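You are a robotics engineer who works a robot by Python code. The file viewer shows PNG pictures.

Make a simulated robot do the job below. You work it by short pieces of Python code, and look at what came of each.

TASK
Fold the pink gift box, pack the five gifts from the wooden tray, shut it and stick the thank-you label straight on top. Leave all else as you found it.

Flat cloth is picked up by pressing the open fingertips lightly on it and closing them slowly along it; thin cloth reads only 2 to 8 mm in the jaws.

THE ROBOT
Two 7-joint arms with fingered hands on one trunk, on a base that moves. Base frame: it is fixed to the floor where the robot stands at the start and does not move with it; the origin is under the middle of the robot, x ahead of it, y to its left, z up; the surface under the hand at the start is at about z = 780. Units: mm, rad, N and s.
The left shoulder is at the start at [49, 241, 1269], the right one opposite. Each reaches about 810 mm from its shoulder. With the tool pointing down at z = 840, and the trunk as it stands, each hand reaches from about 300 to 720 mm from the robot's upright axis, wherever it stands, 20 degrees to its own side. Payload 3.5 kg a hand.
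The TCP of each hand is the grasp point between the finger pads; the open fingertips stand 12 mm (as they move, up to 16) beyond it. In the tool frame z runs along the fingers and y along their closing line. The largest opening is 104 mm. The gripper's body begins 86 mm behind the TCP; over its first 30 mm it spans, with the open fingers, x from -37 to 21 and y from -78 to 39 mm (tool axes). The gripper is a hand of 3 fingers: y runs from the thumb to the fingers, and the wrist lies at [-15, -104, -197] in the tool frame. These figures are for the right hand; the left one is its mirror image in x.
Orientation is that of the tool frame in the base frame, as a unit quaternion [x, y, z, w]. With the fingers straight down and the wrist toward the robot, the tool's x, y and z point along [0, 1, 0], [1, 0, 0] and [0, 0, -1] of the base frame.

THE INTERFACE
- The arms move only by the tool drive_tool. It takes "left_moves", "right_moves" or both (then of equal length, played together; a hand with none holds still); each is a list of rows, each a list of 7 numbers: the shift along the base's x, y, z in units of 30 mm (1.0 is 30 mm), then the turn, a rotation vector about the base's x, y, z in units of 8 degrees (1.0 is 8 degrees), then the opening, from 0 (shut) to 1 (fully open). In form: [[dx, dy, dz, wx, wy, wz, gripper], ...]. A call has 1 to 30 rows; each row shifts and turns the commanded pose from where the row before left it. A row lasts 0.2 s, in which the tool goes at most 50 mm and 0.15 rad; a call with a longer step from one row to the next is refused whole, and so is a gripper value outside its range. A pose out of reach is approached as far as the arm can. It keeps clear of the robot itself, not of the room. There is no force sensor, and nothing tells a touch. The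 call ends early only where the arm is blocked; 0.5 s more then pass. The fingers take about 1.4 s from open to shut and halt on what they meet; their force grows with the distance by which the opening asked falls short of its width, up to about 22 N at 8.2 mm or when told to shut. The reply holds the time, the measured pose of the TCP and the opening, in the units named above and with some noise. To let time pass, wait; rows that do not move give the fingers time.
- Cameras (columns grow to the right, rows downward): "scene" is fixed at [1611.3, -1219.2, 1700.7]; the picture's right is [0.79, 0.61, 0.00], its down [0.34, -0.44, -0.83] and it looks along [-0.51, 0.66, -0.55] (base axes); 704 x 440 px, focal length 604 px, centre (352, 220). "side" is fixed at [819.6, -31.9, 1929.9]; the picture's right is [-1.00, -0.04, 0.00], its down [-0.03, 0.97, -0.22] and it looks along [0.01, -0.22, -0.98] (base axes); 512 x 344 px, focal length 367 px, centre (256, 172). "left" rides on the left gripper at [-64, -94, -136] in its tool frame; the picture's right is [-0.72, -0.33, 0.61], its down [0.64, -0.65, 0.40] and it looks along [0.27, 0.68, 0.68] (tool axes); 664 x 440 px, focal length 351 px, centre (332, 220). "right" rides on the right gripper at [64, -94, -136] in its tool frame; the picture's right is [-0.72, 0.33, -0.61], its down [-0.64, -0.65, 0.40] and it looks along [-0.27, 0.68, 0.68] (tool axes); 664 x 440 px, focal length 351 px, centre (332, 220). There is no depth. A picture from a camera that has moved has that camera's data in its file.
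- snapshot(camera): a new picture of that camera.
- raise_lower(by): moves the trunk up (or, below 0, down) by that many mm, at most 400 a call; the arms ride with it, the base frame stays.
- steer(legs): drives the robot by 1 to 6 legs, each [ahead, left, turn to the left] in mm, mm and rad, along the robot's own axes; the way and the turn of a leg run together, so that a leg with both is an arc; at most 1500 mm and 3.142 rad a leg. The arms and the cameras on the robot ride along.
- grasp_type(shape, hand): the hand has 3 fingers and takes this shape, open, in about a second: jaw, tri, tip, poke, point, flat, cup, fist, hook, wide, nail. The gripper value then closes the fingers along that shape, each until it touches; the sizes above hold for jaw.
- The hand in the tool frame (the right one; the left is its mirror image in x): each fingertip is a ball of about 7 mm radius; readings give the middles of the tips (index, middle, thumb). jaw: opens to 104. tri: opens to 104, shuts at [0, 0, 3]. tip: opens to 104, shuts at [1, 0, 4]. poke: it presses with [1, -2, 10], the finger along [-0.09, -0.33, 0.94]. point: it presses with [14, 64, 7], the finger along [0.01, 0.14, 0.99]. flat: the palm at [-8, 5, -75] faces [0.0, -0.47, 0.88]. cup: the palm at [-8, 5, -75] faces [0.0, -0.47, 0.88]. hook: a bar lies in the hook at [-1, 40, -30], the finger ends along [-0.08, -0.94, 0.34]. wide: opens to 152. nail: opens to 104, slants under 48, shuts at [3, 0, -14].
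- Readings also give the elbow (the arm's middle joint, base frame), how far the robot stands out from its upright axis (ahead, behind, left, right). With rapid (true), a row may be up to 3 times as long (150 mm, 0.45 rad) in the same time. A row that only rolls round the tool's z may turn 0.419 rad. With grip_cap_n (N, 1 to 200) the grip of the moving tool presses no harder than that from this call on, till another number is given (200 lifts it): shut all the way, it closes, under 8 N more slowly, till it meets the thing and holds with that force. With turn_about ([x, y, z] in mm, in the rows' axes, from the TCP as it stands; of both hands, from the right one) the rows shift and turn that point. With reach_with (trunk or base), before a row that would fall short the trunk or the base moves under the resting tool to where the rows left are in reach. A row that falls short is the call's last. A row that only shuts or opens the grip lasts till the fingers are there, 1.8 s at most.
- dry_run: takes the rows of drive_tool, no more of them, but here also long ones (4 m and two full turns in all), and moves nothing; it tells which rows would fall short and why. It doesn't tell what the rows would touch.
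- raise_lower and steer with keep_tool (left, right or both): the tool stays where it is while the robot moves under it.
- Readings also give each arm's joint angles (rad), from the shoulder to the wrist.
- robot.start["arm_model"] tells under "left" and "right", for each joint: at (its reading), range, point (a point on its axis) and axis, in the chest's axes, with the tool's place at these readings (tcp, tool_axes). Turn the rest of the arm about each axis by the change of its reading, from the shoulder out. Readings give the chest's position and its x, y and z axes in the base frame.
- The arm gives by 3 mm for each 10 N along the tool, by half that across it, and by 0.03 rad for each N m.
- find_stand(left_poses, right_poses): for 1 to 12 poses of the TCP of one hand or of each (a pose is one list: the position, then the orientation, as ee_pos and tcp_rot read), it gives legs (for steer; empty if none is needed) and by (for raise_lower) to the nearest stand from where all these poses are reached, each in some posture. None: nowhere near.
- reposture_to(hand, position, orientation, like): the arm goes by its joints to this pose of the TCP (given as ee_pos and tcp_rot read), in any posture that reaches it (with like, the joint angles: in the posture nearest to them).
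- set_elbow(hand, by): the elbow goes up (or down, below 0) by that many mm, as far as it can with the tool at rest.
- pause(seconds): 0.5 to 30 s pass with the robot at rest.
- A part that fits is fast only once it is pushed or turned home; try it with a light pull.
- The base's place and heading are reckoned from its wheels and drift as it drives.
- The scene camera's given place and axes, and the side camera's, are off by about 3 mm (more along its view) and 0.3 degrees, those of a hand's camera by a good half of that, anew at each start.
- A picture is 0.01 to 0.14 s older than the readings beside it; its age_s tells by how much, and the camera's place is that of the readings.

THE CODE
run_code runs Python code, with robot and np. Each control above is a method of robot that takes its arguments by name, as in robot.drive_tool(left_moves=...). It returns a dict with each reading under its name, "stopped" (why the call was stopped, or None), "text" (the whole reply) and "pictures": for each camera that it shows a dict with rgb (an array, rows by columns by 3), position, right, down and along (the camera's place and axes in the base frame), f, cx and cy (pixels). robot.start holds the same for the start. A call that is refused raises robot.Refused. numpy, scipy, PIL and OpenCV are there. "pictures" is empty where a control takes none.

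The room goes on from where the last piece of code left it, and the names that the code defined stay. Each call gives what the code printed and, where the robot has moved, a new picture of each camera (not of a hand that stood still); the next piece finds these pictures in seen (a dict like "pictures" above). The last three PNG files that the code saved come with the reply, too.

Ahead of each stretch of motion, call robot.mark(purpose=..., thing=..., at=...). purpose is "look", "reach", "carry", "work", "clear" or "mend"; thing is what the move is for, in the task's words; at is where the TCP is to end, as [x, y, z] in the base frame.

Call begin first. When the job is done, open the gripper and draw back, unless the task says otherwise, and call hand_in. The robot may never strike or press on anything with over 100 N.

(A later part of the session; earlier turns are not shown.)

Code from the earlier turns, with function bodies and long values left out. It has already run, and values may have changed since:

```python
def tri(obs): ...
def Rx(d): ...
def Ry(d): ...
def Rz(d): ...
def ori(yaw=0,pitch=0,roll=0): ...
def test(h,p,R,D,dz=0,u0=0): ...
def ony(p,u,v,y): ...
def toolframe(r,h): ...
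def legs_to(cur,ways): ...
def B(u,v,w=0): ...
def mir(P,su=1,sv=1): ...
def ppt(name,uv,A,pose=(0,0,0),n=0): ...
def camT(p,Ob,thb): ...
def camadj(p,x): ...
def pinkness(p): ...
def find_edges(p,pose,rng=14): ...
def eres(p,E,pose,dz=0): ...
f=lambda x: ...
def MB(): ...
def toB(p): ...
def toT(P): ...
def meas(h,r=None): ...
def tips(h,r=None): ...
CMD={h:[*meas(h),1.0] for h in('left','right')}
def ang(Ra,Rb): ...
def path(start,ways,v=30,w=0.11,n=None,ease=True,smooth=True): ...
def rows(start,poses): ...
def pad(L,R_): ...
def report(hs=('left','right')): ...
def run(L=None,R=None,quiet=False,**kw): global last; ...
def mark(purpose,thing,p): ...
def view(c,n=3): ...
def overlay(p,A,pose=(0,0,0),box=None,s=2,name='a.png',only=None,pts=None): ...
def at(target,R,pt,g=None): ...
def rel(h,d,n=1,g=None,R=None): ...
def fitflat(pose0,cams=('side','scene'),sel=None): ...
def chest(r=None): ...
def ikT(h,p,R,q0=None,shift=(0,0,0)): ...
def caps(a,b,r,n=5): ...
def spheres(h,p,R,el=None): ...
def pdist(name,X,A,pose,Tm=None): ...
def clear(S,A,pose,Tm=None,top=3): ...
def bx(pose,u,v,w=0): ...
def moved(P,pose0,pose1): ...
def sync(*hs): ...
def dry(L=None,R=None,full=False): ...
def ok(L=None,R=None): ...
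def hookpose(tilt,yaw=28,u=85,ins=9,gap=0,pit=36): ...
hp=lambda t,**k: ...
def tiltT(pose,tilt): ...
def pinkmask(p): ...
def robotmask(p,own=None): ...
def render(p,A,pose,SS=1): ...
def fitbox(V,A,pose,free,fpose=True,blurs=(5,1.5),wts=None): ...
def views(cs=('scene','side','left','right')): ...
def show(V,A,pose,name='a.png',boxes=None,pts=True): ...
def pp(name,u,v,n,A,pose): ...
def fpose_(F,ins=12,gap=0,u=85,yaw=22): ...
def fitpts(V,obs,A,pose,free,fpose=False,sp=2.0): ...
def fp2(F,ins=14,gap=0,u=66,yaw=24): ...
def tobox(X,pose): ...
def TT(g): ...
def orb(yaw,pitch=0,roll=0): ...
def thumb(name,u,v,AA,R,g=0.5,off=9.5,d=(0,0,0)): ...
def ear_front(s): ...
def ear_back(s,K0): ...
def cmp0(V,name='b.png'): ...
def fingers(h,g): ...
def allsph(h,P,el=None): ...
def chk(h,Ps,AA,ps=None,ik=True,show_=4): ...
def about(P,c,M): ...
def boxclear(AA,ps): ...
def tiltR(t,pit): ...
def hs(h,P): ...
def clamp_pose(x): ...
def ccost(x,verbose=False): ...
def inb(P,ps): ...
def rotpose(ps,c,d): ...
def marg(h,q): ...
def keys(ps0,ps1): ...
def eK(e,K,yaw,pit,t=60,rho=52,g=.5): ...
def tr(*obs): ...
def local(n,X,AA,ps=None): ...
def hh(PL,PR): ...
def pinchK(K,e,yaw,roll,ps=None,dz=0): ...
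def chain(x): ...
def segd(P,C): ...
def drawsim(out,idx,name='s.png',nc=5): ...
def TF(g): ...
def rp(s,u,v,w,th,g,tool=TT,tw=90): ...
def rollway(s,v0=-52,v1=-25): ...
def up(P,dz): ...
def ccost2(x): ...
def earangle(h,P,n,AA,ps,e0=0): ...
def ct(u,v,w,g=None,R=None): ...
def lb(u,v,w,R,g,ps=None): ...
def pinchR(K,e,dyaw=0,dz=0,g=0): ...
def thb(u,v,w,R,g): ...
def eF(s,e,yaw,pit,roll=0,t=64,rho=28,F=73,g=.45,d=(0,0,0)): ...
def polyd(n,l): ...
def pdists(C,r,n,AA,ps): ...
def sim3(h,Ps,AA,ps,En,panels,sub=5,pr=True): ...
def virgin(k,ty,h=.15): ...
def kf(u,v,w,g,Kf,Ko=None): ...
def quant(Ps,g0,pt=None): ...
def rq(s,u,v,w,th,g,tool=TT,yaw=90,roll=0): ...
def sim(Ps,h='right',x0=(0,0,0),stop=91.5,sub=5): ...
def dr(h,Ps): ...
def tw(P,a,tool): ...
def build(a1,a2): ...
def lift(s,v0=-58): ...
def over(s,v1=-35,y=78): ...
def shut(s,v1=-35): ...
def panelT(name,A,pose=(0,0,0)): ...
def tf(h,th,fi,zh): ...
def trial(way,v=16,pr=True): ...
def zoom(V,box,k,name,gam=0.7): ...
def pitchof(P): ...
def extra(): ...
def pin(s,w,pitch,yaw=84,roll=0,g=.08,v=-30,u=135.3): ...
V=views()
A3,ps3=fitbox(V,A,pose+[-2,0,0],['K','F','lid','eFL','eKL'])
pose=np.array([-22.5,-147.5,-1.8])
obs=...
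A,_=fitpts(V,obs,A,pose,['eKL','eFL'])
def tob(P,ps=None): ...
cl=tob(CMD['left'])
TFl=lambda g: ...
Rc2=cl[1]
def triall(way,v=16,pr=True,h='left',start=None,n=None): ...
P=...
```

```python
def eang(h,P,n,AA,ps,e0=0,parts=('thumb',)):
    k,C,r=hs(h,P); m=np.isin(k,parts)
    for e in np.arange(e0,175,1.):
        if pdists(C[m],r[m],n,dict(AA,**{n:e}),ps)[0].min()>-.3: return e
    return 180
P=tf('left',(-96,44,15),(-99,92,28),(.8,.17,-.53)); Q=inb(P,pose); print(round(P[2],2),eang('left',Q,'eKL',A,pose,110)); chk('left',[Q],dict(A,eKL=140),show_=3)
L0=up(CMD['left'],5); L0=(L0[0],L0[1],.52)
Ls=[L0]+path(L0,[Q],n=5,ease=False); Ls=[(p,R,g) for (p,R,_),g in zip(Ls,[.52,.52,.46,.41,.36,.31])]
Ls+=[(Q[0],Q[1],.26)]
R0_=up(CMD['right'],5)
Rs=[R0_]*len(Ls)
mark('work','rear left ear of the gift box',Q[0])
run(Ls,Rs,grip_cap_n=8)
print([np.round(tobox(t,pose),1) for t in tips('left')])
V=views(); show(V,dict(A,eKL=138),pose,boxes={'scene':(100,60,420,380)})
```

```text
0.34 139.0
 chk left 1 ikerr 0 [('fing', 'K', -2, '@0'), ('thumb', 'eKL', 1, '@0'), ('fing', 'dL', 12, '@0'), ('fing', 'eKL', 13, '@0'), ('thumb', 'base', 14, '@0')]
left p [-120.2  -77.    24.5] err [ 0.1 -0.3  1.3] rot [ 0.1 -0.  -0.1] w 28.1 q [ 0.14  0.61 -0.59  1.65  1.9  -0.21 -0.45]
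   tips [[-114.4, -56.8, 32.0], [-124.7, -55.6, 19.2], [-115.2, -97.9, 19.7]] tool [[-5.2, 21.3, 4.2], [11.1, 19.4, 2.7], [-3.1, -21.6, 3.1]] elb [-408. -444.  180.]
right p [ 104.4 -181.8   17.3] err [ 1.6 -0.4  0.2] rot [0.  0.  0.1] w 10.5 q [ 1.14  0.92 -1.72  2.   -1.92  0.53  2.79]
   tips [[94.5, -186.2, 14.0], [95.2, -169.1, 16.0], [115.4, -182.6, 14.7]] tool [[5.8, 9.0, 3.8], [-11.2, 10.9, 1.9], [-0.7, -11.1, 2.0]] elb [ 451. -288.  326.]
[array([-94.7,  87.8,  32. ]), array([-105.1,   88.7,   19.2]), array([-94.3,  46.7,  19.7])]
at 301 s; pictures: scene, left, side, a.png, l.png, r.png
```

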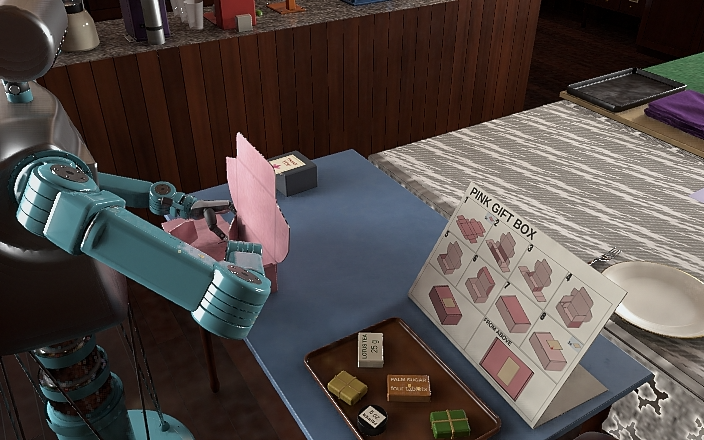

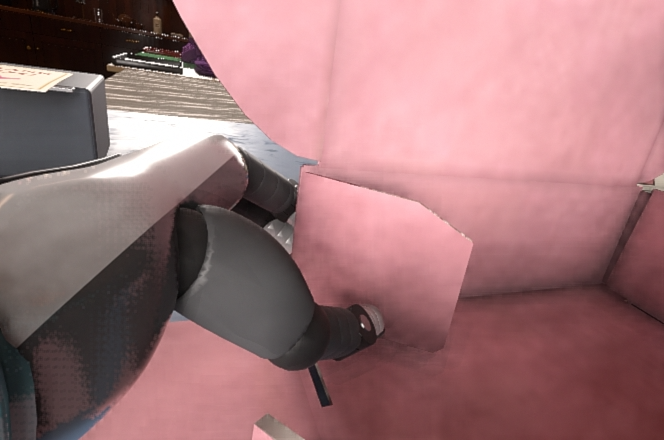

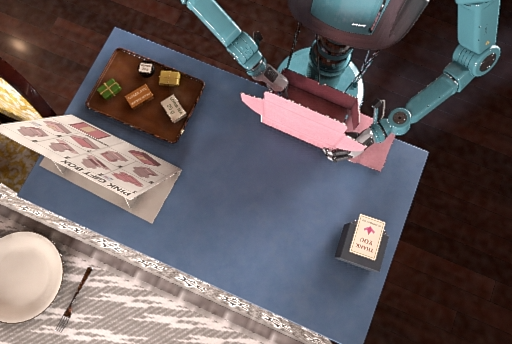

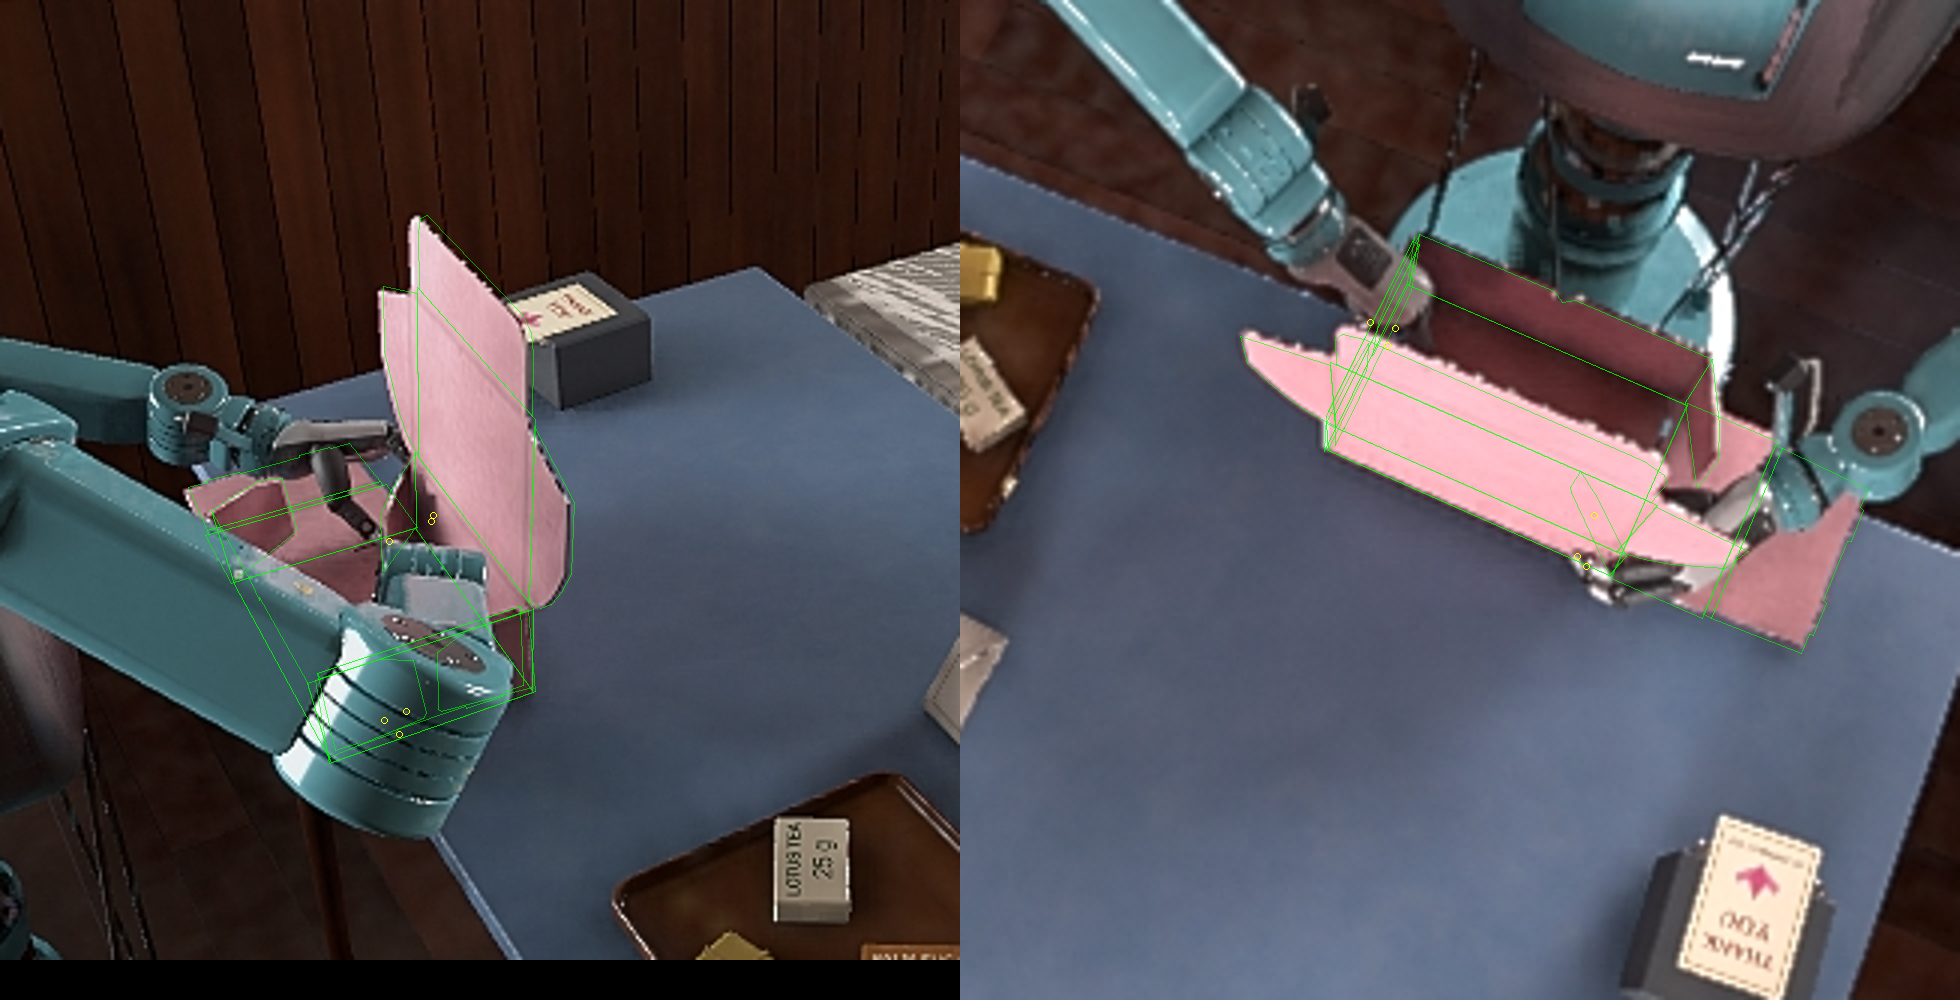

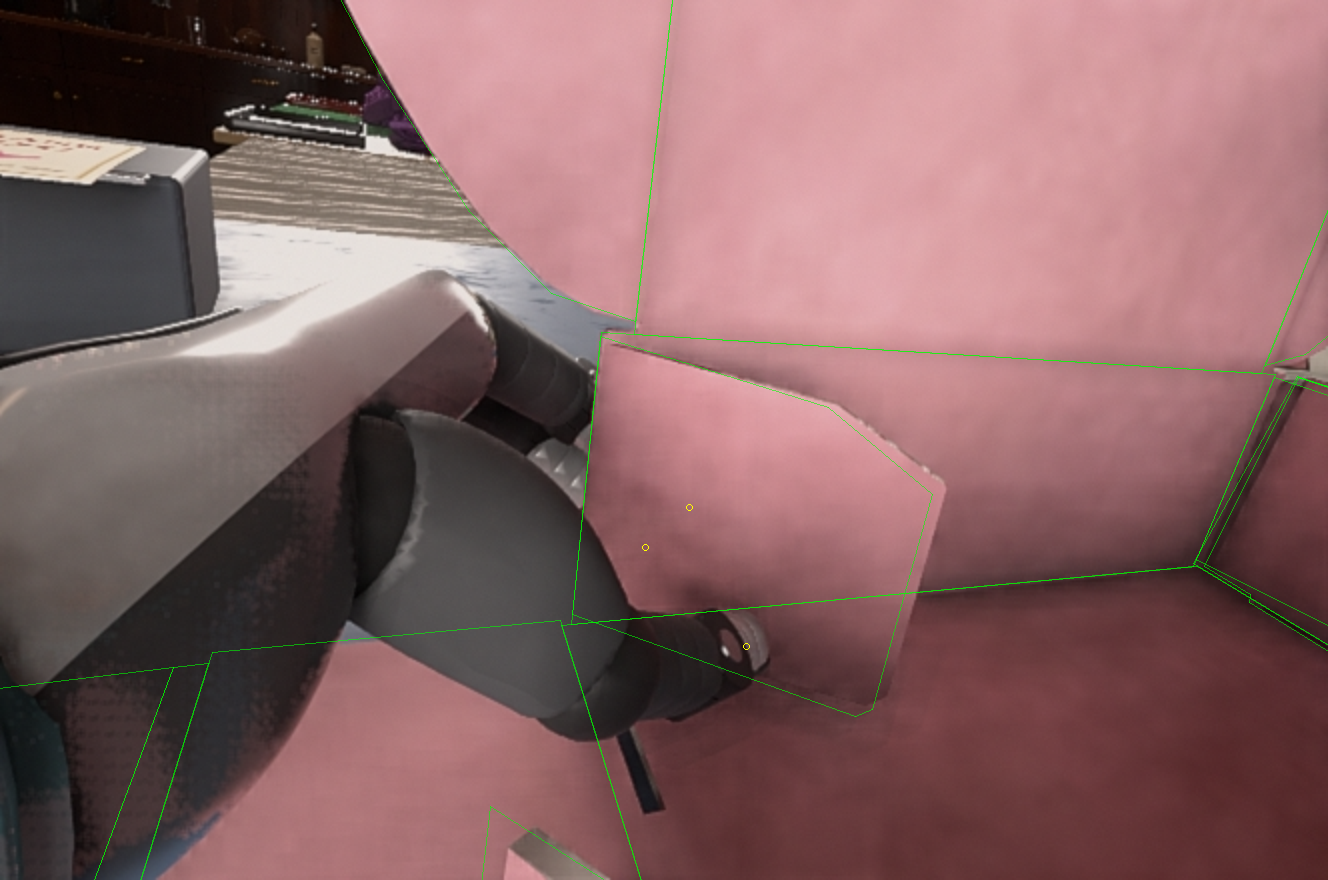

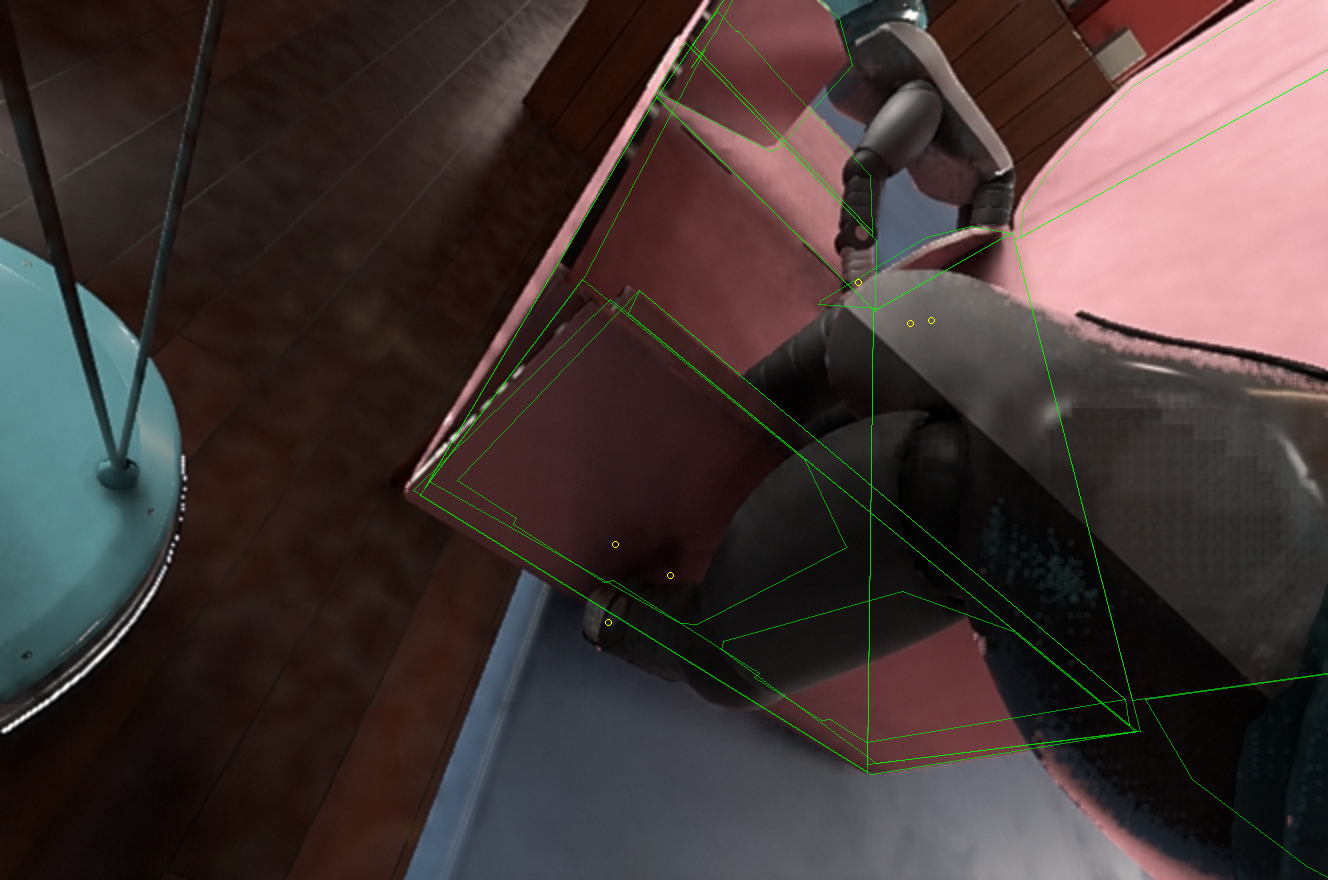

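```python
p1=rotpose(pose,(124,-28),2.8); print(p1)
n=4
Ls=[moved(CMD['left'],pose,pose+(p1-pose)*t) for t in (.2,.55,.85,1)]; Rs=[moved(CMD['right'],pose,pose+(p1-pose)*t) for t in (.2,.55,.85,1)]
mark('carry','gift box',Ls[-1][0])
run(Ls,Rs,quiet=True); pose=p1
P=CMD['right']; Rs=[(P[0],P[1],.2),(P[0],P[1],.32)]
mark('clear','right inner wall of the gift box',P[0])
run(None,Rs,grip_cap_n=200); extra()
V=views(); A3,ps3=fitbox(V,dict(A,eKL=142),pose,['K','F','lid'])
Vl=view('left',4); zoom(Vl,(524,150,664,350),5,'z1.png'); overlay(V['right'],A3,ps3,(140,20,560,430),2,'r.png')
```

```text
[ -23.91 -153.55    1.  ]
right p [ 102.  -179.1   18.4] err [-0.9  2.2  1.3] rot [ 0.  -0.1  0. ] w 32.1 q [ 1.16  0.91 -1.74  1.98 -1.82  0.53  2.68]
   tips [[76.4, -183.4, 15.5], [79.7, -165.7, 15.6], [125.7, -182.1, 14.5]] tool [[6.7, 24.8, 4.2], [-11.2, 23.3, 4.0], [0.7, -24.1, 2.7]] elb [ 448. -285.  330.]
[]
pose [ -21.8 -155.8    1.5] {'K': 85.3, 'lid': -0.3, 'F': 85.9, 'tuck': 0.7, 'eFL': 61.9, 'eFR': 90.0, 'eKR': 90.0, 'eKL': 142.0, 'dL': 3.5, 'dR': 0.0, 'SR': 90.0, 'tl': 0.0, 'rR': 85.0, 'IR': 95.0}
at 304 s; pictures: scene, right, left, side, z1.png, r.png
```

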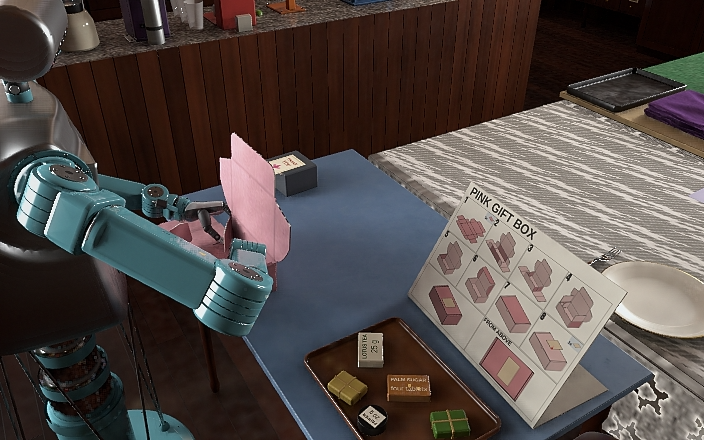

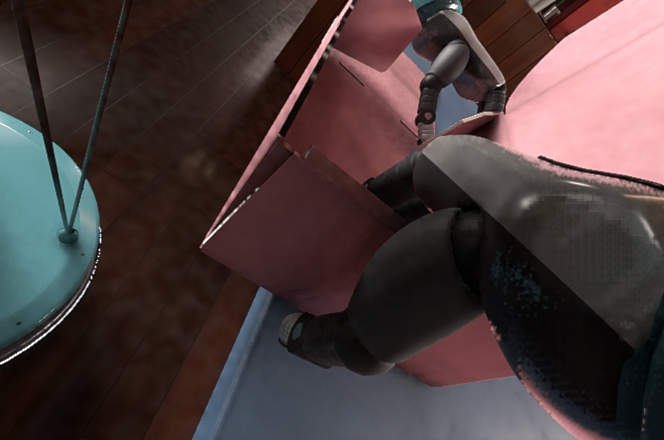

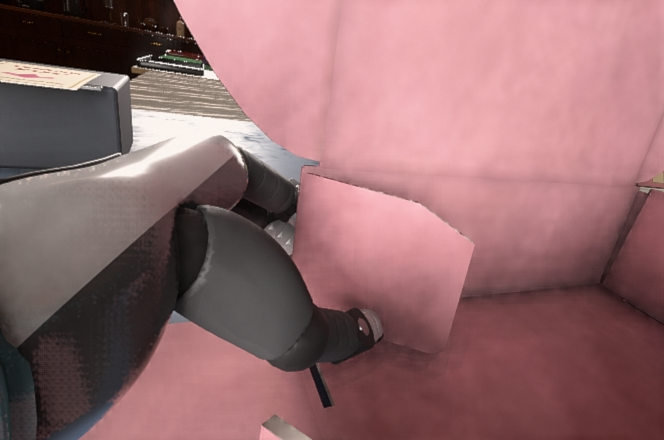

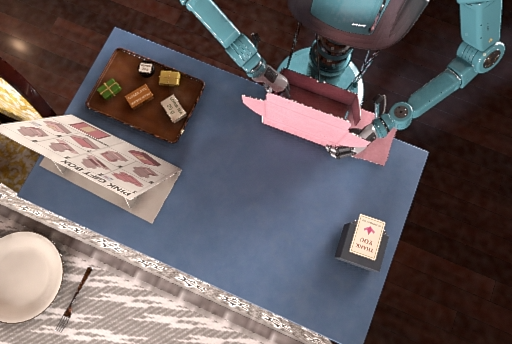

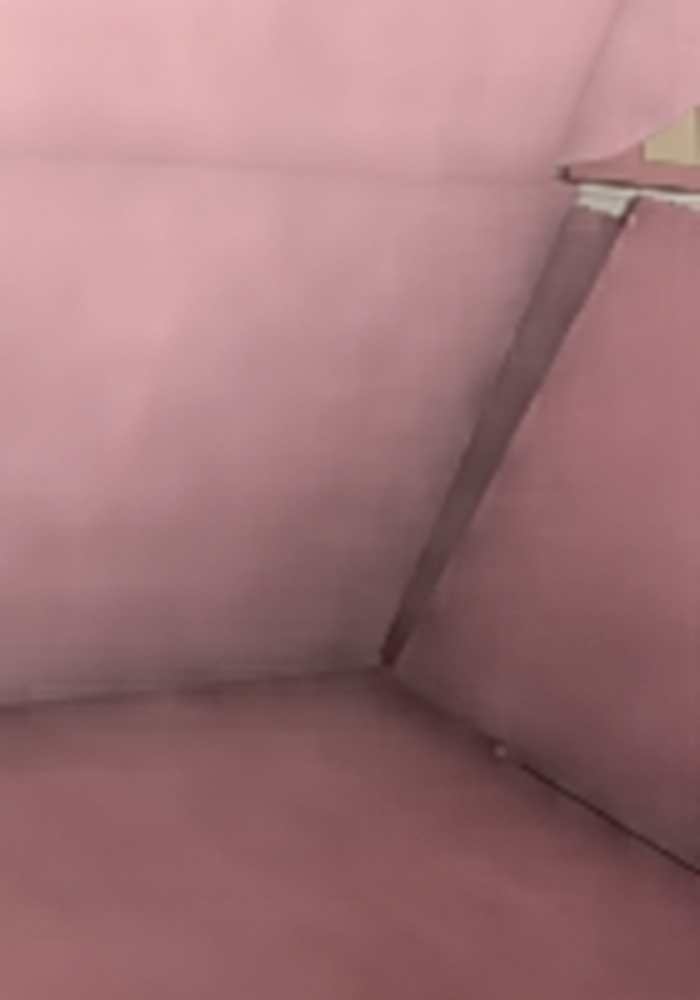

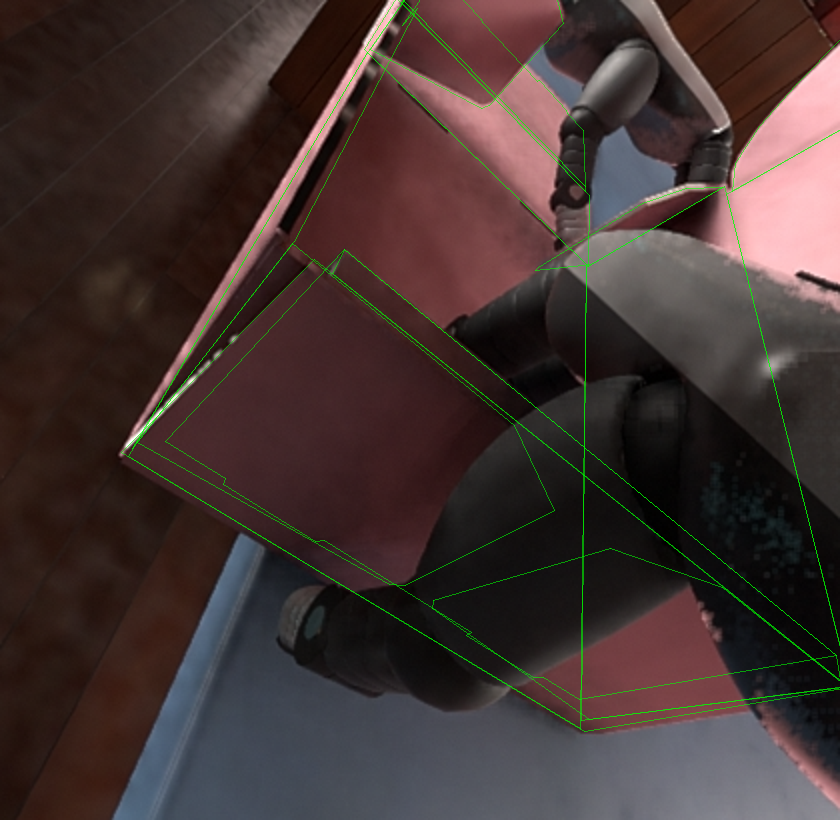

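```python
pose=np.array([-21.5,-155.3,1.4]); A.update(K=85.3,F=85.9,eKL=142)
cr=tob(CMD['right']); 
o1=(cr[0]+[1,0,60],cr[1],.32)
o2=rq(1,118,-14,104,8,.32,TF,90); o3=rq(1,126,-8,97,8,.32,TF,92); o4=rq(1,126,-8,83.5,8,.32,TF,92)
Ps1=triall([o1,o2,o3],h='right',v=25); chk('right',Ps1,A)
Ps2=path(Ps1[-1],[inb(o4,pose)],n=3,ease=False)
print(dr('right',Ps1+Ps2))
for yaw,roll,g in[(75,0,.65),(60,0,.65),(45,0,.65),(60,-10,.65)]:
    an=rq(1,-8,22,9,0,g,TF,yaw,roll); print(yaw,roll,np.round(an[0]+an[1]@TT(g)))
    m1=rq(1,112,-6,112,6,.4,TF,88); m2=rq(1,35,8,108,2,g,TF,yaw+5,roll/2); m3=rq(1,-6,20,55,0,g,TF,yaw,roll)
    Ps3=triall([m1,m2,m3,an],h='right',v=28,start=Ps2[-1]); chk('right',Ps3,A); print(hh(CMD['left'],Ps3[-1]),dr('right',(Ps1+Ps2+Ps3)[:30]),len(Ps1+Ps2+Ps3))
```

```text
5 [(0, -1.1, -1.9, 2.6), (0, -0.7, -1.7, 2.4)] (0, -0.9, -1.5, 2.2)
    every row is in reach
 chk right 5 ikerr 0 [('fing', 'IR', 8, '@3'), ('fing', 'rR', 8, '@4'), ('thumb', 'SR', 10, '@0'), ('palm', 'IR', 13, '@0'), ('thumb', 'rR', 13, '@2'), ('thenar', 'rR', 22, '@0')]
every row is in reach
75 0 [71. -2. 10.]
8 [(0, -1.5, -1.5, 2.4), (0, -0.7, -2.1, 2.7), (0, -0.6, -2.4, 2.6)] (0, -0.6, -2.4, 2.5)
 chk right 8 ikerr 0 [('fing', 'base', -1, '@7'), ('thumb', 'base', -1, '@7'), ('thumb', 'rR', 15, '@3'), ('thumb', 'IR', 18, '@4'), ('fing', 'rR', 22, '@0'), ('fing', 'IR', 22, '@0')]
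(64, np.str_('thumb'), np.str_('fing')) every row is in reach 16
60 0 [ 62. -21.  10.]
9 [(0, -1.5, -1.5, 2.4), (0, -0.4, -2.3, 2.7), (0, -0.5, -2.7, 2.7)] (0, -0.5, -2.7, 2.7)
 chk right 9 ikerr 0 [('fing', 'base', 0, '@8'), ('thumb', 'base', 0, '@8'), ('thumb', 'rR', 16, '@3'), ('thumb', 'SR', 18, '@3'), ('thumb', 'IR', 20, '@4'), ('fing', 'rR', 23, '@0')]
(62, np.str_('thumb'), np.str_('fing')) every row is in reach 17
45 0 [ 48. -38.  10.]
12 [(0, -1.5, -1.5, 2.4), (0, -0.4, -2.2, 2.7), (0, -0.4, -2.7, 2.8), (9, -0.5, -2.8, 3.0)] (9, -0.6, -2.8, 3.0)
 chk right 12 ikerr 9 [('fing', 'base', -1, '@11'), ('thumb', 'base', -1, '@11'), ('thumb', 'rR', 16, '@5'), ('fing', 'rR', 22, '@0'), ('thumb', 'IR', 23, '@5'), ('fing', 'IR', 24, '@1')]
(61, np.str_('thumb'), np.str_('fing')) right hand would fall short: row 18 (row 18: joint 5, 7 at its end (1 is at the shoulder); short by 21.0 mm and 0.035 rad; another posture of the arm reaches the last pos 20
60 -10 [ 62. -21.  10.]
10 [(0, -1.5, -1.5, 2.4), (0, -0.4, -2.3, 2.7), (0, -0.5, -2.8, 2.7), (1, -0.8, -2.8, 3.0)] (1, -0.8, -2.8, 3.0)
 chk right 10 ikerr 1 [('fing', 'base', -2, '@9'), ('thumb', 'base', -1, '@9'), ('thumb', 'rR', 16, '@4'), ('thumb', 'SR', 20, '@3'), ('fing', 'rR', 22, '@0'), ('thumb', 'IR', 23, '@4')]
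(61, np.str_('thumb'), np.str_('fing')) every row is in reach 18
at 304 s; pictures: scene, side
```

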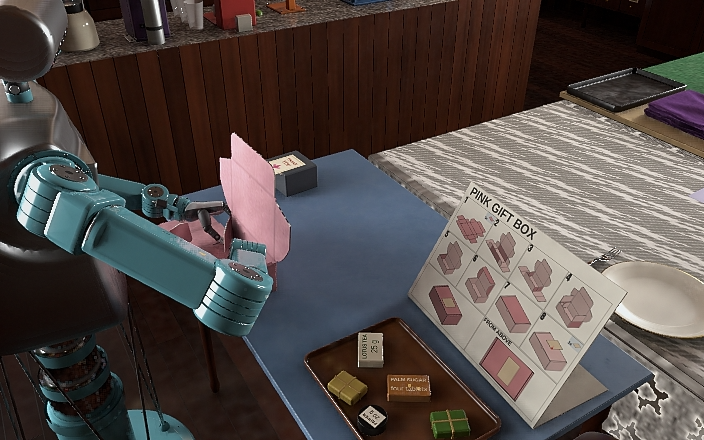

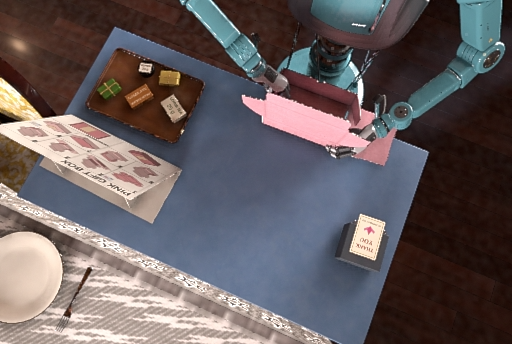

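```python
mark('work','top of the right wall of the gift box',Ps2[-1][0])
run(None,Ps1+Ps2+[Ps2[-1]]); extra()
print([np.round(tobox(t,pose),1) for t in tips('right')])
Vl=view('left',4); zoom(Vl,(524,150,664,350),5,'z1.png')
```

```text
right p [ 128.  -159.2   89.4] err [-0.7  2.1  5.2] rot [0.1 0.4 0.2] w 33.8 q [ 1.24  1.02 -1.61  1.97 -1.28  0.71  2.14]
   tips [[105.2, -166.4, 88.4], [103.0, -150.0, 89.1], [151.5, -158.4, 83.2]] tool [[5.7, 22.8, 4.4], [-10.8, 24.1, 3.9], [0.7, -24.1, 2.7]] elb [ 470. -297.  356.]
[]
[array([126.4, -14.2,  88.4]), array([124.6,   2.3,  89.1]), array([172.8,  -7.4,  83.2])]
at 306 s; pictures: scene, right, side, z1.png
```

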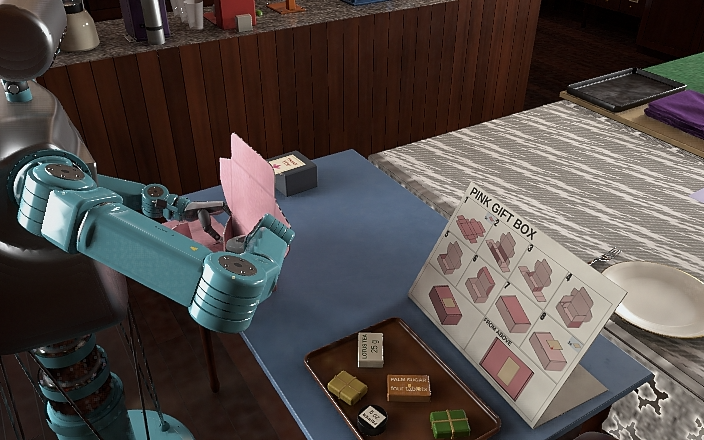

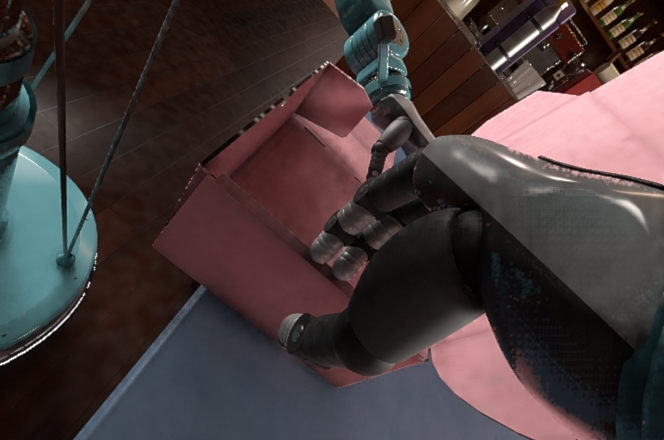

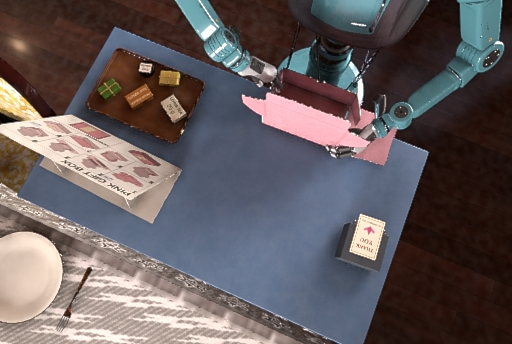

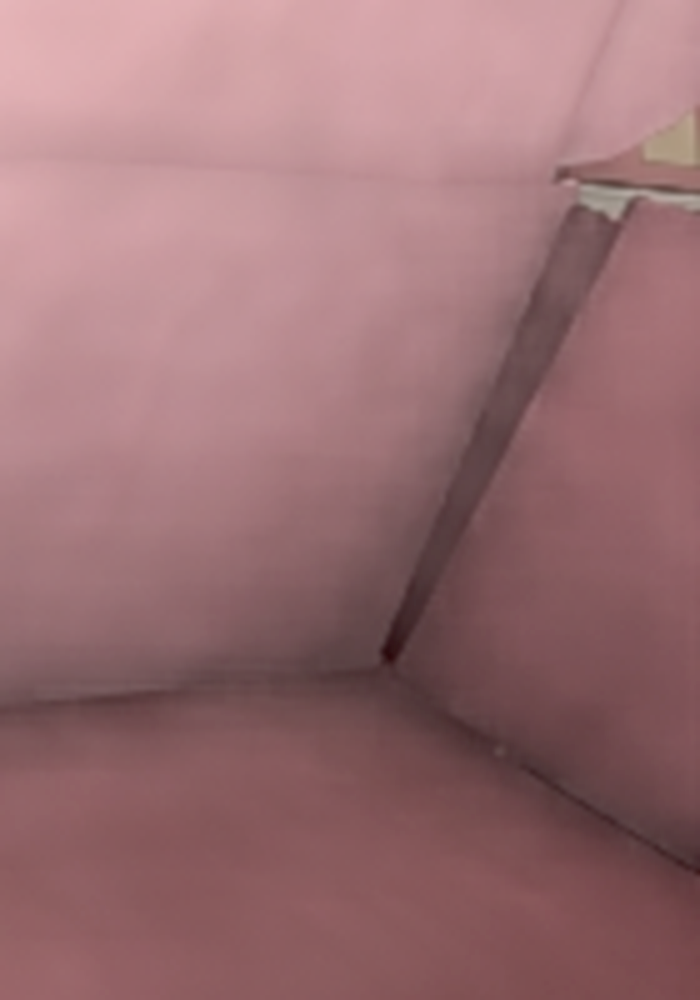

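```python
g=.65; an=rq(1,-3,20,9,0,g,TF,78,0)
m0=rq(1,124,-8,100,8,.36,TF,92); m1=rq(1,100,-5,112,6,.45,TF,88); m2=rq(1,35,8,108,2,g,TF,82); m3=rq(1,-1,19,55,0,g,TF,78)
PsA=triall([m0,m1,m2,m3,up(an,8)],h='right',v=28); PsA+=path(PsA[-1],[inb(up(an,-7),pose)],n=2,ease=False); chk('right',PsA[:-2],A)
ANC=PsA[-1]
# left
TFs=lambda s:(lambda g:[-2.5*s,52*g+7,4.])
zh=(.8,.17,-.53)
rel_=[tf('left',(-107,35,19),(-106,94,31),zh),tf('left',(-125,29,22),(-123,95,35),zh),tf('left',(-144,30,24),(-142,95,39),zh),tf('left',(-164,28,27),(-161,92,44),zh)]
PL1=triall(rel_,n=9); 
print([eang('left',P,'eKL',A,pose,40) for P in PL1]); chk('left',PL1,dict(A,eKL=150))
def tE(e,rho=58,w=38,yaw=85,pit=60,g=.62,off=8.5):
    e=np.radians(e); return rq(-1,125.5+rho*np.cos(e)+off*np.sin(e),-84+rho*np.sin(e)-off*np.cos(e),w,pit,g,TT,yaw)
mid=tf('left',(-190,0,34),(-172,48,88),(.85,.1,-.5))
PL2=triall([mid,rq(-1,185,-36,38,60,.62,TT,85),tE(62,off=12)],start=PL1[-1],v=22); chk('left',PL2,dict(A,eKL=78))
PL3=triall([tE(e) for e in(75,90,105,120,130,138)],start=PL2[-1],n=10); chk('left',PL3,dict(A,eKL=78,eFL=150))
print([eang('left',P,'eFL',A,pose,50,('thumb','palm','thenar')) for P in PL3]); print(min(hh(P,ANC) for P in PL3))
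print(dr('left',(PL1+PL2+PL3)[:30]),len(PL1+PL2+PL3))
```

```text
8 [(0, -1.5, -1.4, 2.3), (0, -0.8, -2.0, 2.7), (0, -0.7, -2.3, 2.6)] (0, -0.7, -2.3, 2.5)
    every row is in reach
 chk right 8 ikerr 0 [('fing', 'base', 8, '@7'), ('thumb', 'base', 8, '@7'), ('thumb', 'rR', 15, '@4'), ('thumb', 'IR', 16, '@3'), ('fing', 'IR', 17, '@0'), ('fing', 'rR', 17, '@0')]
9 [(0, -0.5, 1.6, -0.2), (0, -0.3, 1.5, -0.2), (0, -0.1, 1.6, -0.3)] (0, 0.0, 1.6, -0.4)
    every row is in reach
[np.float64(40.0), np.float64(40.0), np.float64(40.0), np.float64(40.0), np.float64(40.0), np.float64(40.0), np.float64(40.0), np.float64(40.0), np.float64(40.0)]
 chk left 9 ikerr 0 [('fing', 'K', -2, '@0'), ('fing', 'eKL', 4, '@0'), ('thumb', 'base', 7, '@0'), ('fing', 'dL', 11, '@1'), ('thumb', 'SL', 12, '@4'), ('palm', 'dL', 14, '@1')]
13 [(0, -0.0, 1.8, -0.6), (0, 0.2, 1.9, -1.0), (0, 0.2, 2.0, -1.3), (0, 0.1, 2.1, -1.6), (0, 0.0, 2.1, -1.8)] (0, 0.0, 2.1, -1.8)
 chk left 13 ikerr 0 [('thumb', 'eFL', 2, '@12'), ('fing', 'dL', 15, '@3'), ('thumb', 'SL', 19, '@1'), ('fing', 'eFL', 19, '@11'), ('wrist', 'table', 24, '@6'), ('fing', 'eKL', 26, '@6')]
10 [(0, -0.0, 2.1, -1.8), (0, -0.0, 2.0, -1.7), (0, -0.1, 2.0, -1.7), (0, -0.1, 2.0, -1.7)] (0, -0.1, 2.0, -1.7)
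 chk left 10 ikerr 0 [('thumb', 'eFL', 11, '@9'), ('thenar', 'eFL', 21, '@9'), ('thumb', 'eKL', 26, '@2'), ('thenar', 'F', 27, '@9'), ('thumb', 'SL', 29, '@0'), ('thumb', 'base', 29, '@5')]
[np.float64(69.0), np.float64(77.0), np.float64(84.0), np.float64(92.0), np.float64(100.0), np.float64(108.0), np.float64(116.0), np.float64(124.0), np.float64(132.0), np.float64(140.0)]
(55, np.str_('fing'), np.str_('palm'))
every row is in reach 32
at 306 s; pictures: scene, side
```

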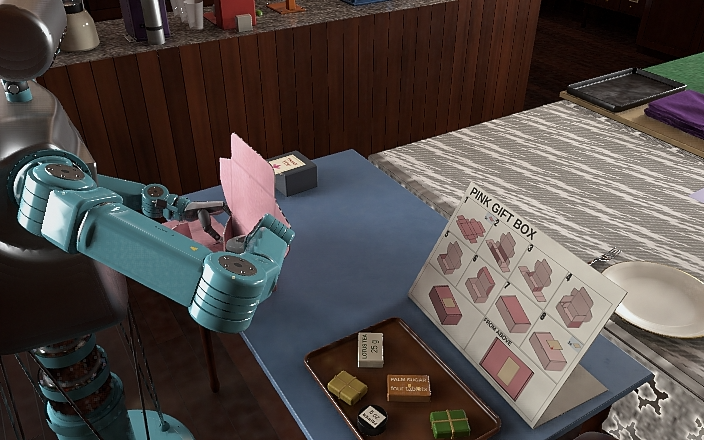

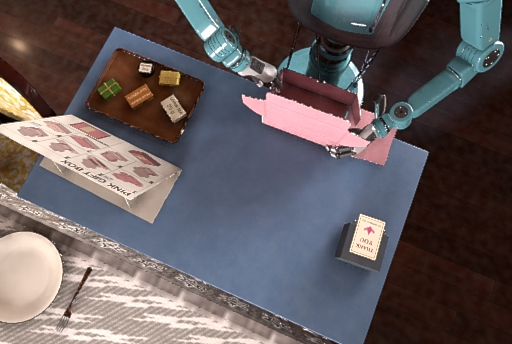

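```python
mark('reach','floor of the gift box',ANC[0])
run(None,PsA)
print([np.round(tobox(t,pose),1) for t in tips('right')])
def tE(e,rho=58,w=42,yaw=85,pit=56,g=.62,off=8.5):
    e=np.radians(e); return rq(-1,125.5+rho*np.cos(e)+off*np.sin(e),-84+rho*np.sin(e)-off*np.cos(e),w,pit,g,TT,yaw)
mid=tf('left',(-190,0,38),(-170,48,91),(.82,.1,-.55))
PL2=triall([mid,rq(-1,187,-36,42,56,.62,TT,85),tE(62,off=16)],start=PL1[-1],v=22,pr=False); chk('left',PL2,dict(A,eKL=78))
mark('clear','rear left ear of the gift box',PL1[-1][0]); run(PL1,None,quiet=True,grip_cap_n=200)
mark('reach','front left ear of the gift box',PL2[-1][0]); run(PL2,None)
V=views(); A3,ps3=fitbox(V,dict(A,eKL=80),pose,['K','F','lid'])
show(V,A3,ps3,boxes={'scene':(100,60,420,380)})
```

```text
right p [  13.2 -142.7   14. ] err [-1.5  2.7  8. ] rot [0.3 0.2 0.1] w 65.6 q [ 0.88  0.57 -1.33  1.8  -2.11  0.86  2.88]
   tips [[-26.9, -141.3, 9.6], [-23.6, -124.6, 11.0], [54.4, -150.4, 10.3]] tool [[5.9, 39.6, 4.5], [-11.1, 39.4, 3.2], [0.1, -42.0, 3.5]] elb [ 367. -270.  247.]
[array([-5. , 14.1,  9.6]), array([-1.3, 30.7, 11. ]), array([76. ,  3.1, 10.3])]
 chk left 13 ikerr 0 [('thumb', 'eFL', 5, '@12'), ('fing', 'dL', 12, '@2'), ('thumb', 'SL', 20, '@0'), ('fing', 'eFL', 21, '@11'), ('fing', 'eKL', 25, '@6')]
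left p [-167.4 -198.8   78.3] err [ 0.2 -1.3  1.5] rot [-0.   0.  -0.2] w 59.2 q [-0.    0.53 -0.11  1.57  2.17 -1.39 -1.76]
   tips [[-142.6, -202.2, 106.6], [-145.3, -185.5, 106.5], [-185.9, -200.6, 44.9]] tool [[-6.0, 37.1, 4.3], [10.8, 36.5, 3.6], [0.2, -38.1, 3.3]] elb [-399. -477.  175.]
pose [ -21.2 -156.4    1.7] {'K': 85.1, 'lid': 0.0, 'F': 84.4, 'tuck': 0.7, 'eFL': 61.9, 'eFR': 90.0, 'eKR': 90.0, 'eKL': 80.0, 'dL': 3.5, 'dR': 0.0, 'SR': 90.0, 'tl': 0.0, 'rR': 85.0, 'IR': 95.0}
at 314 s; pictures: scene, right, left, side, a.png, l.png, r.png
```

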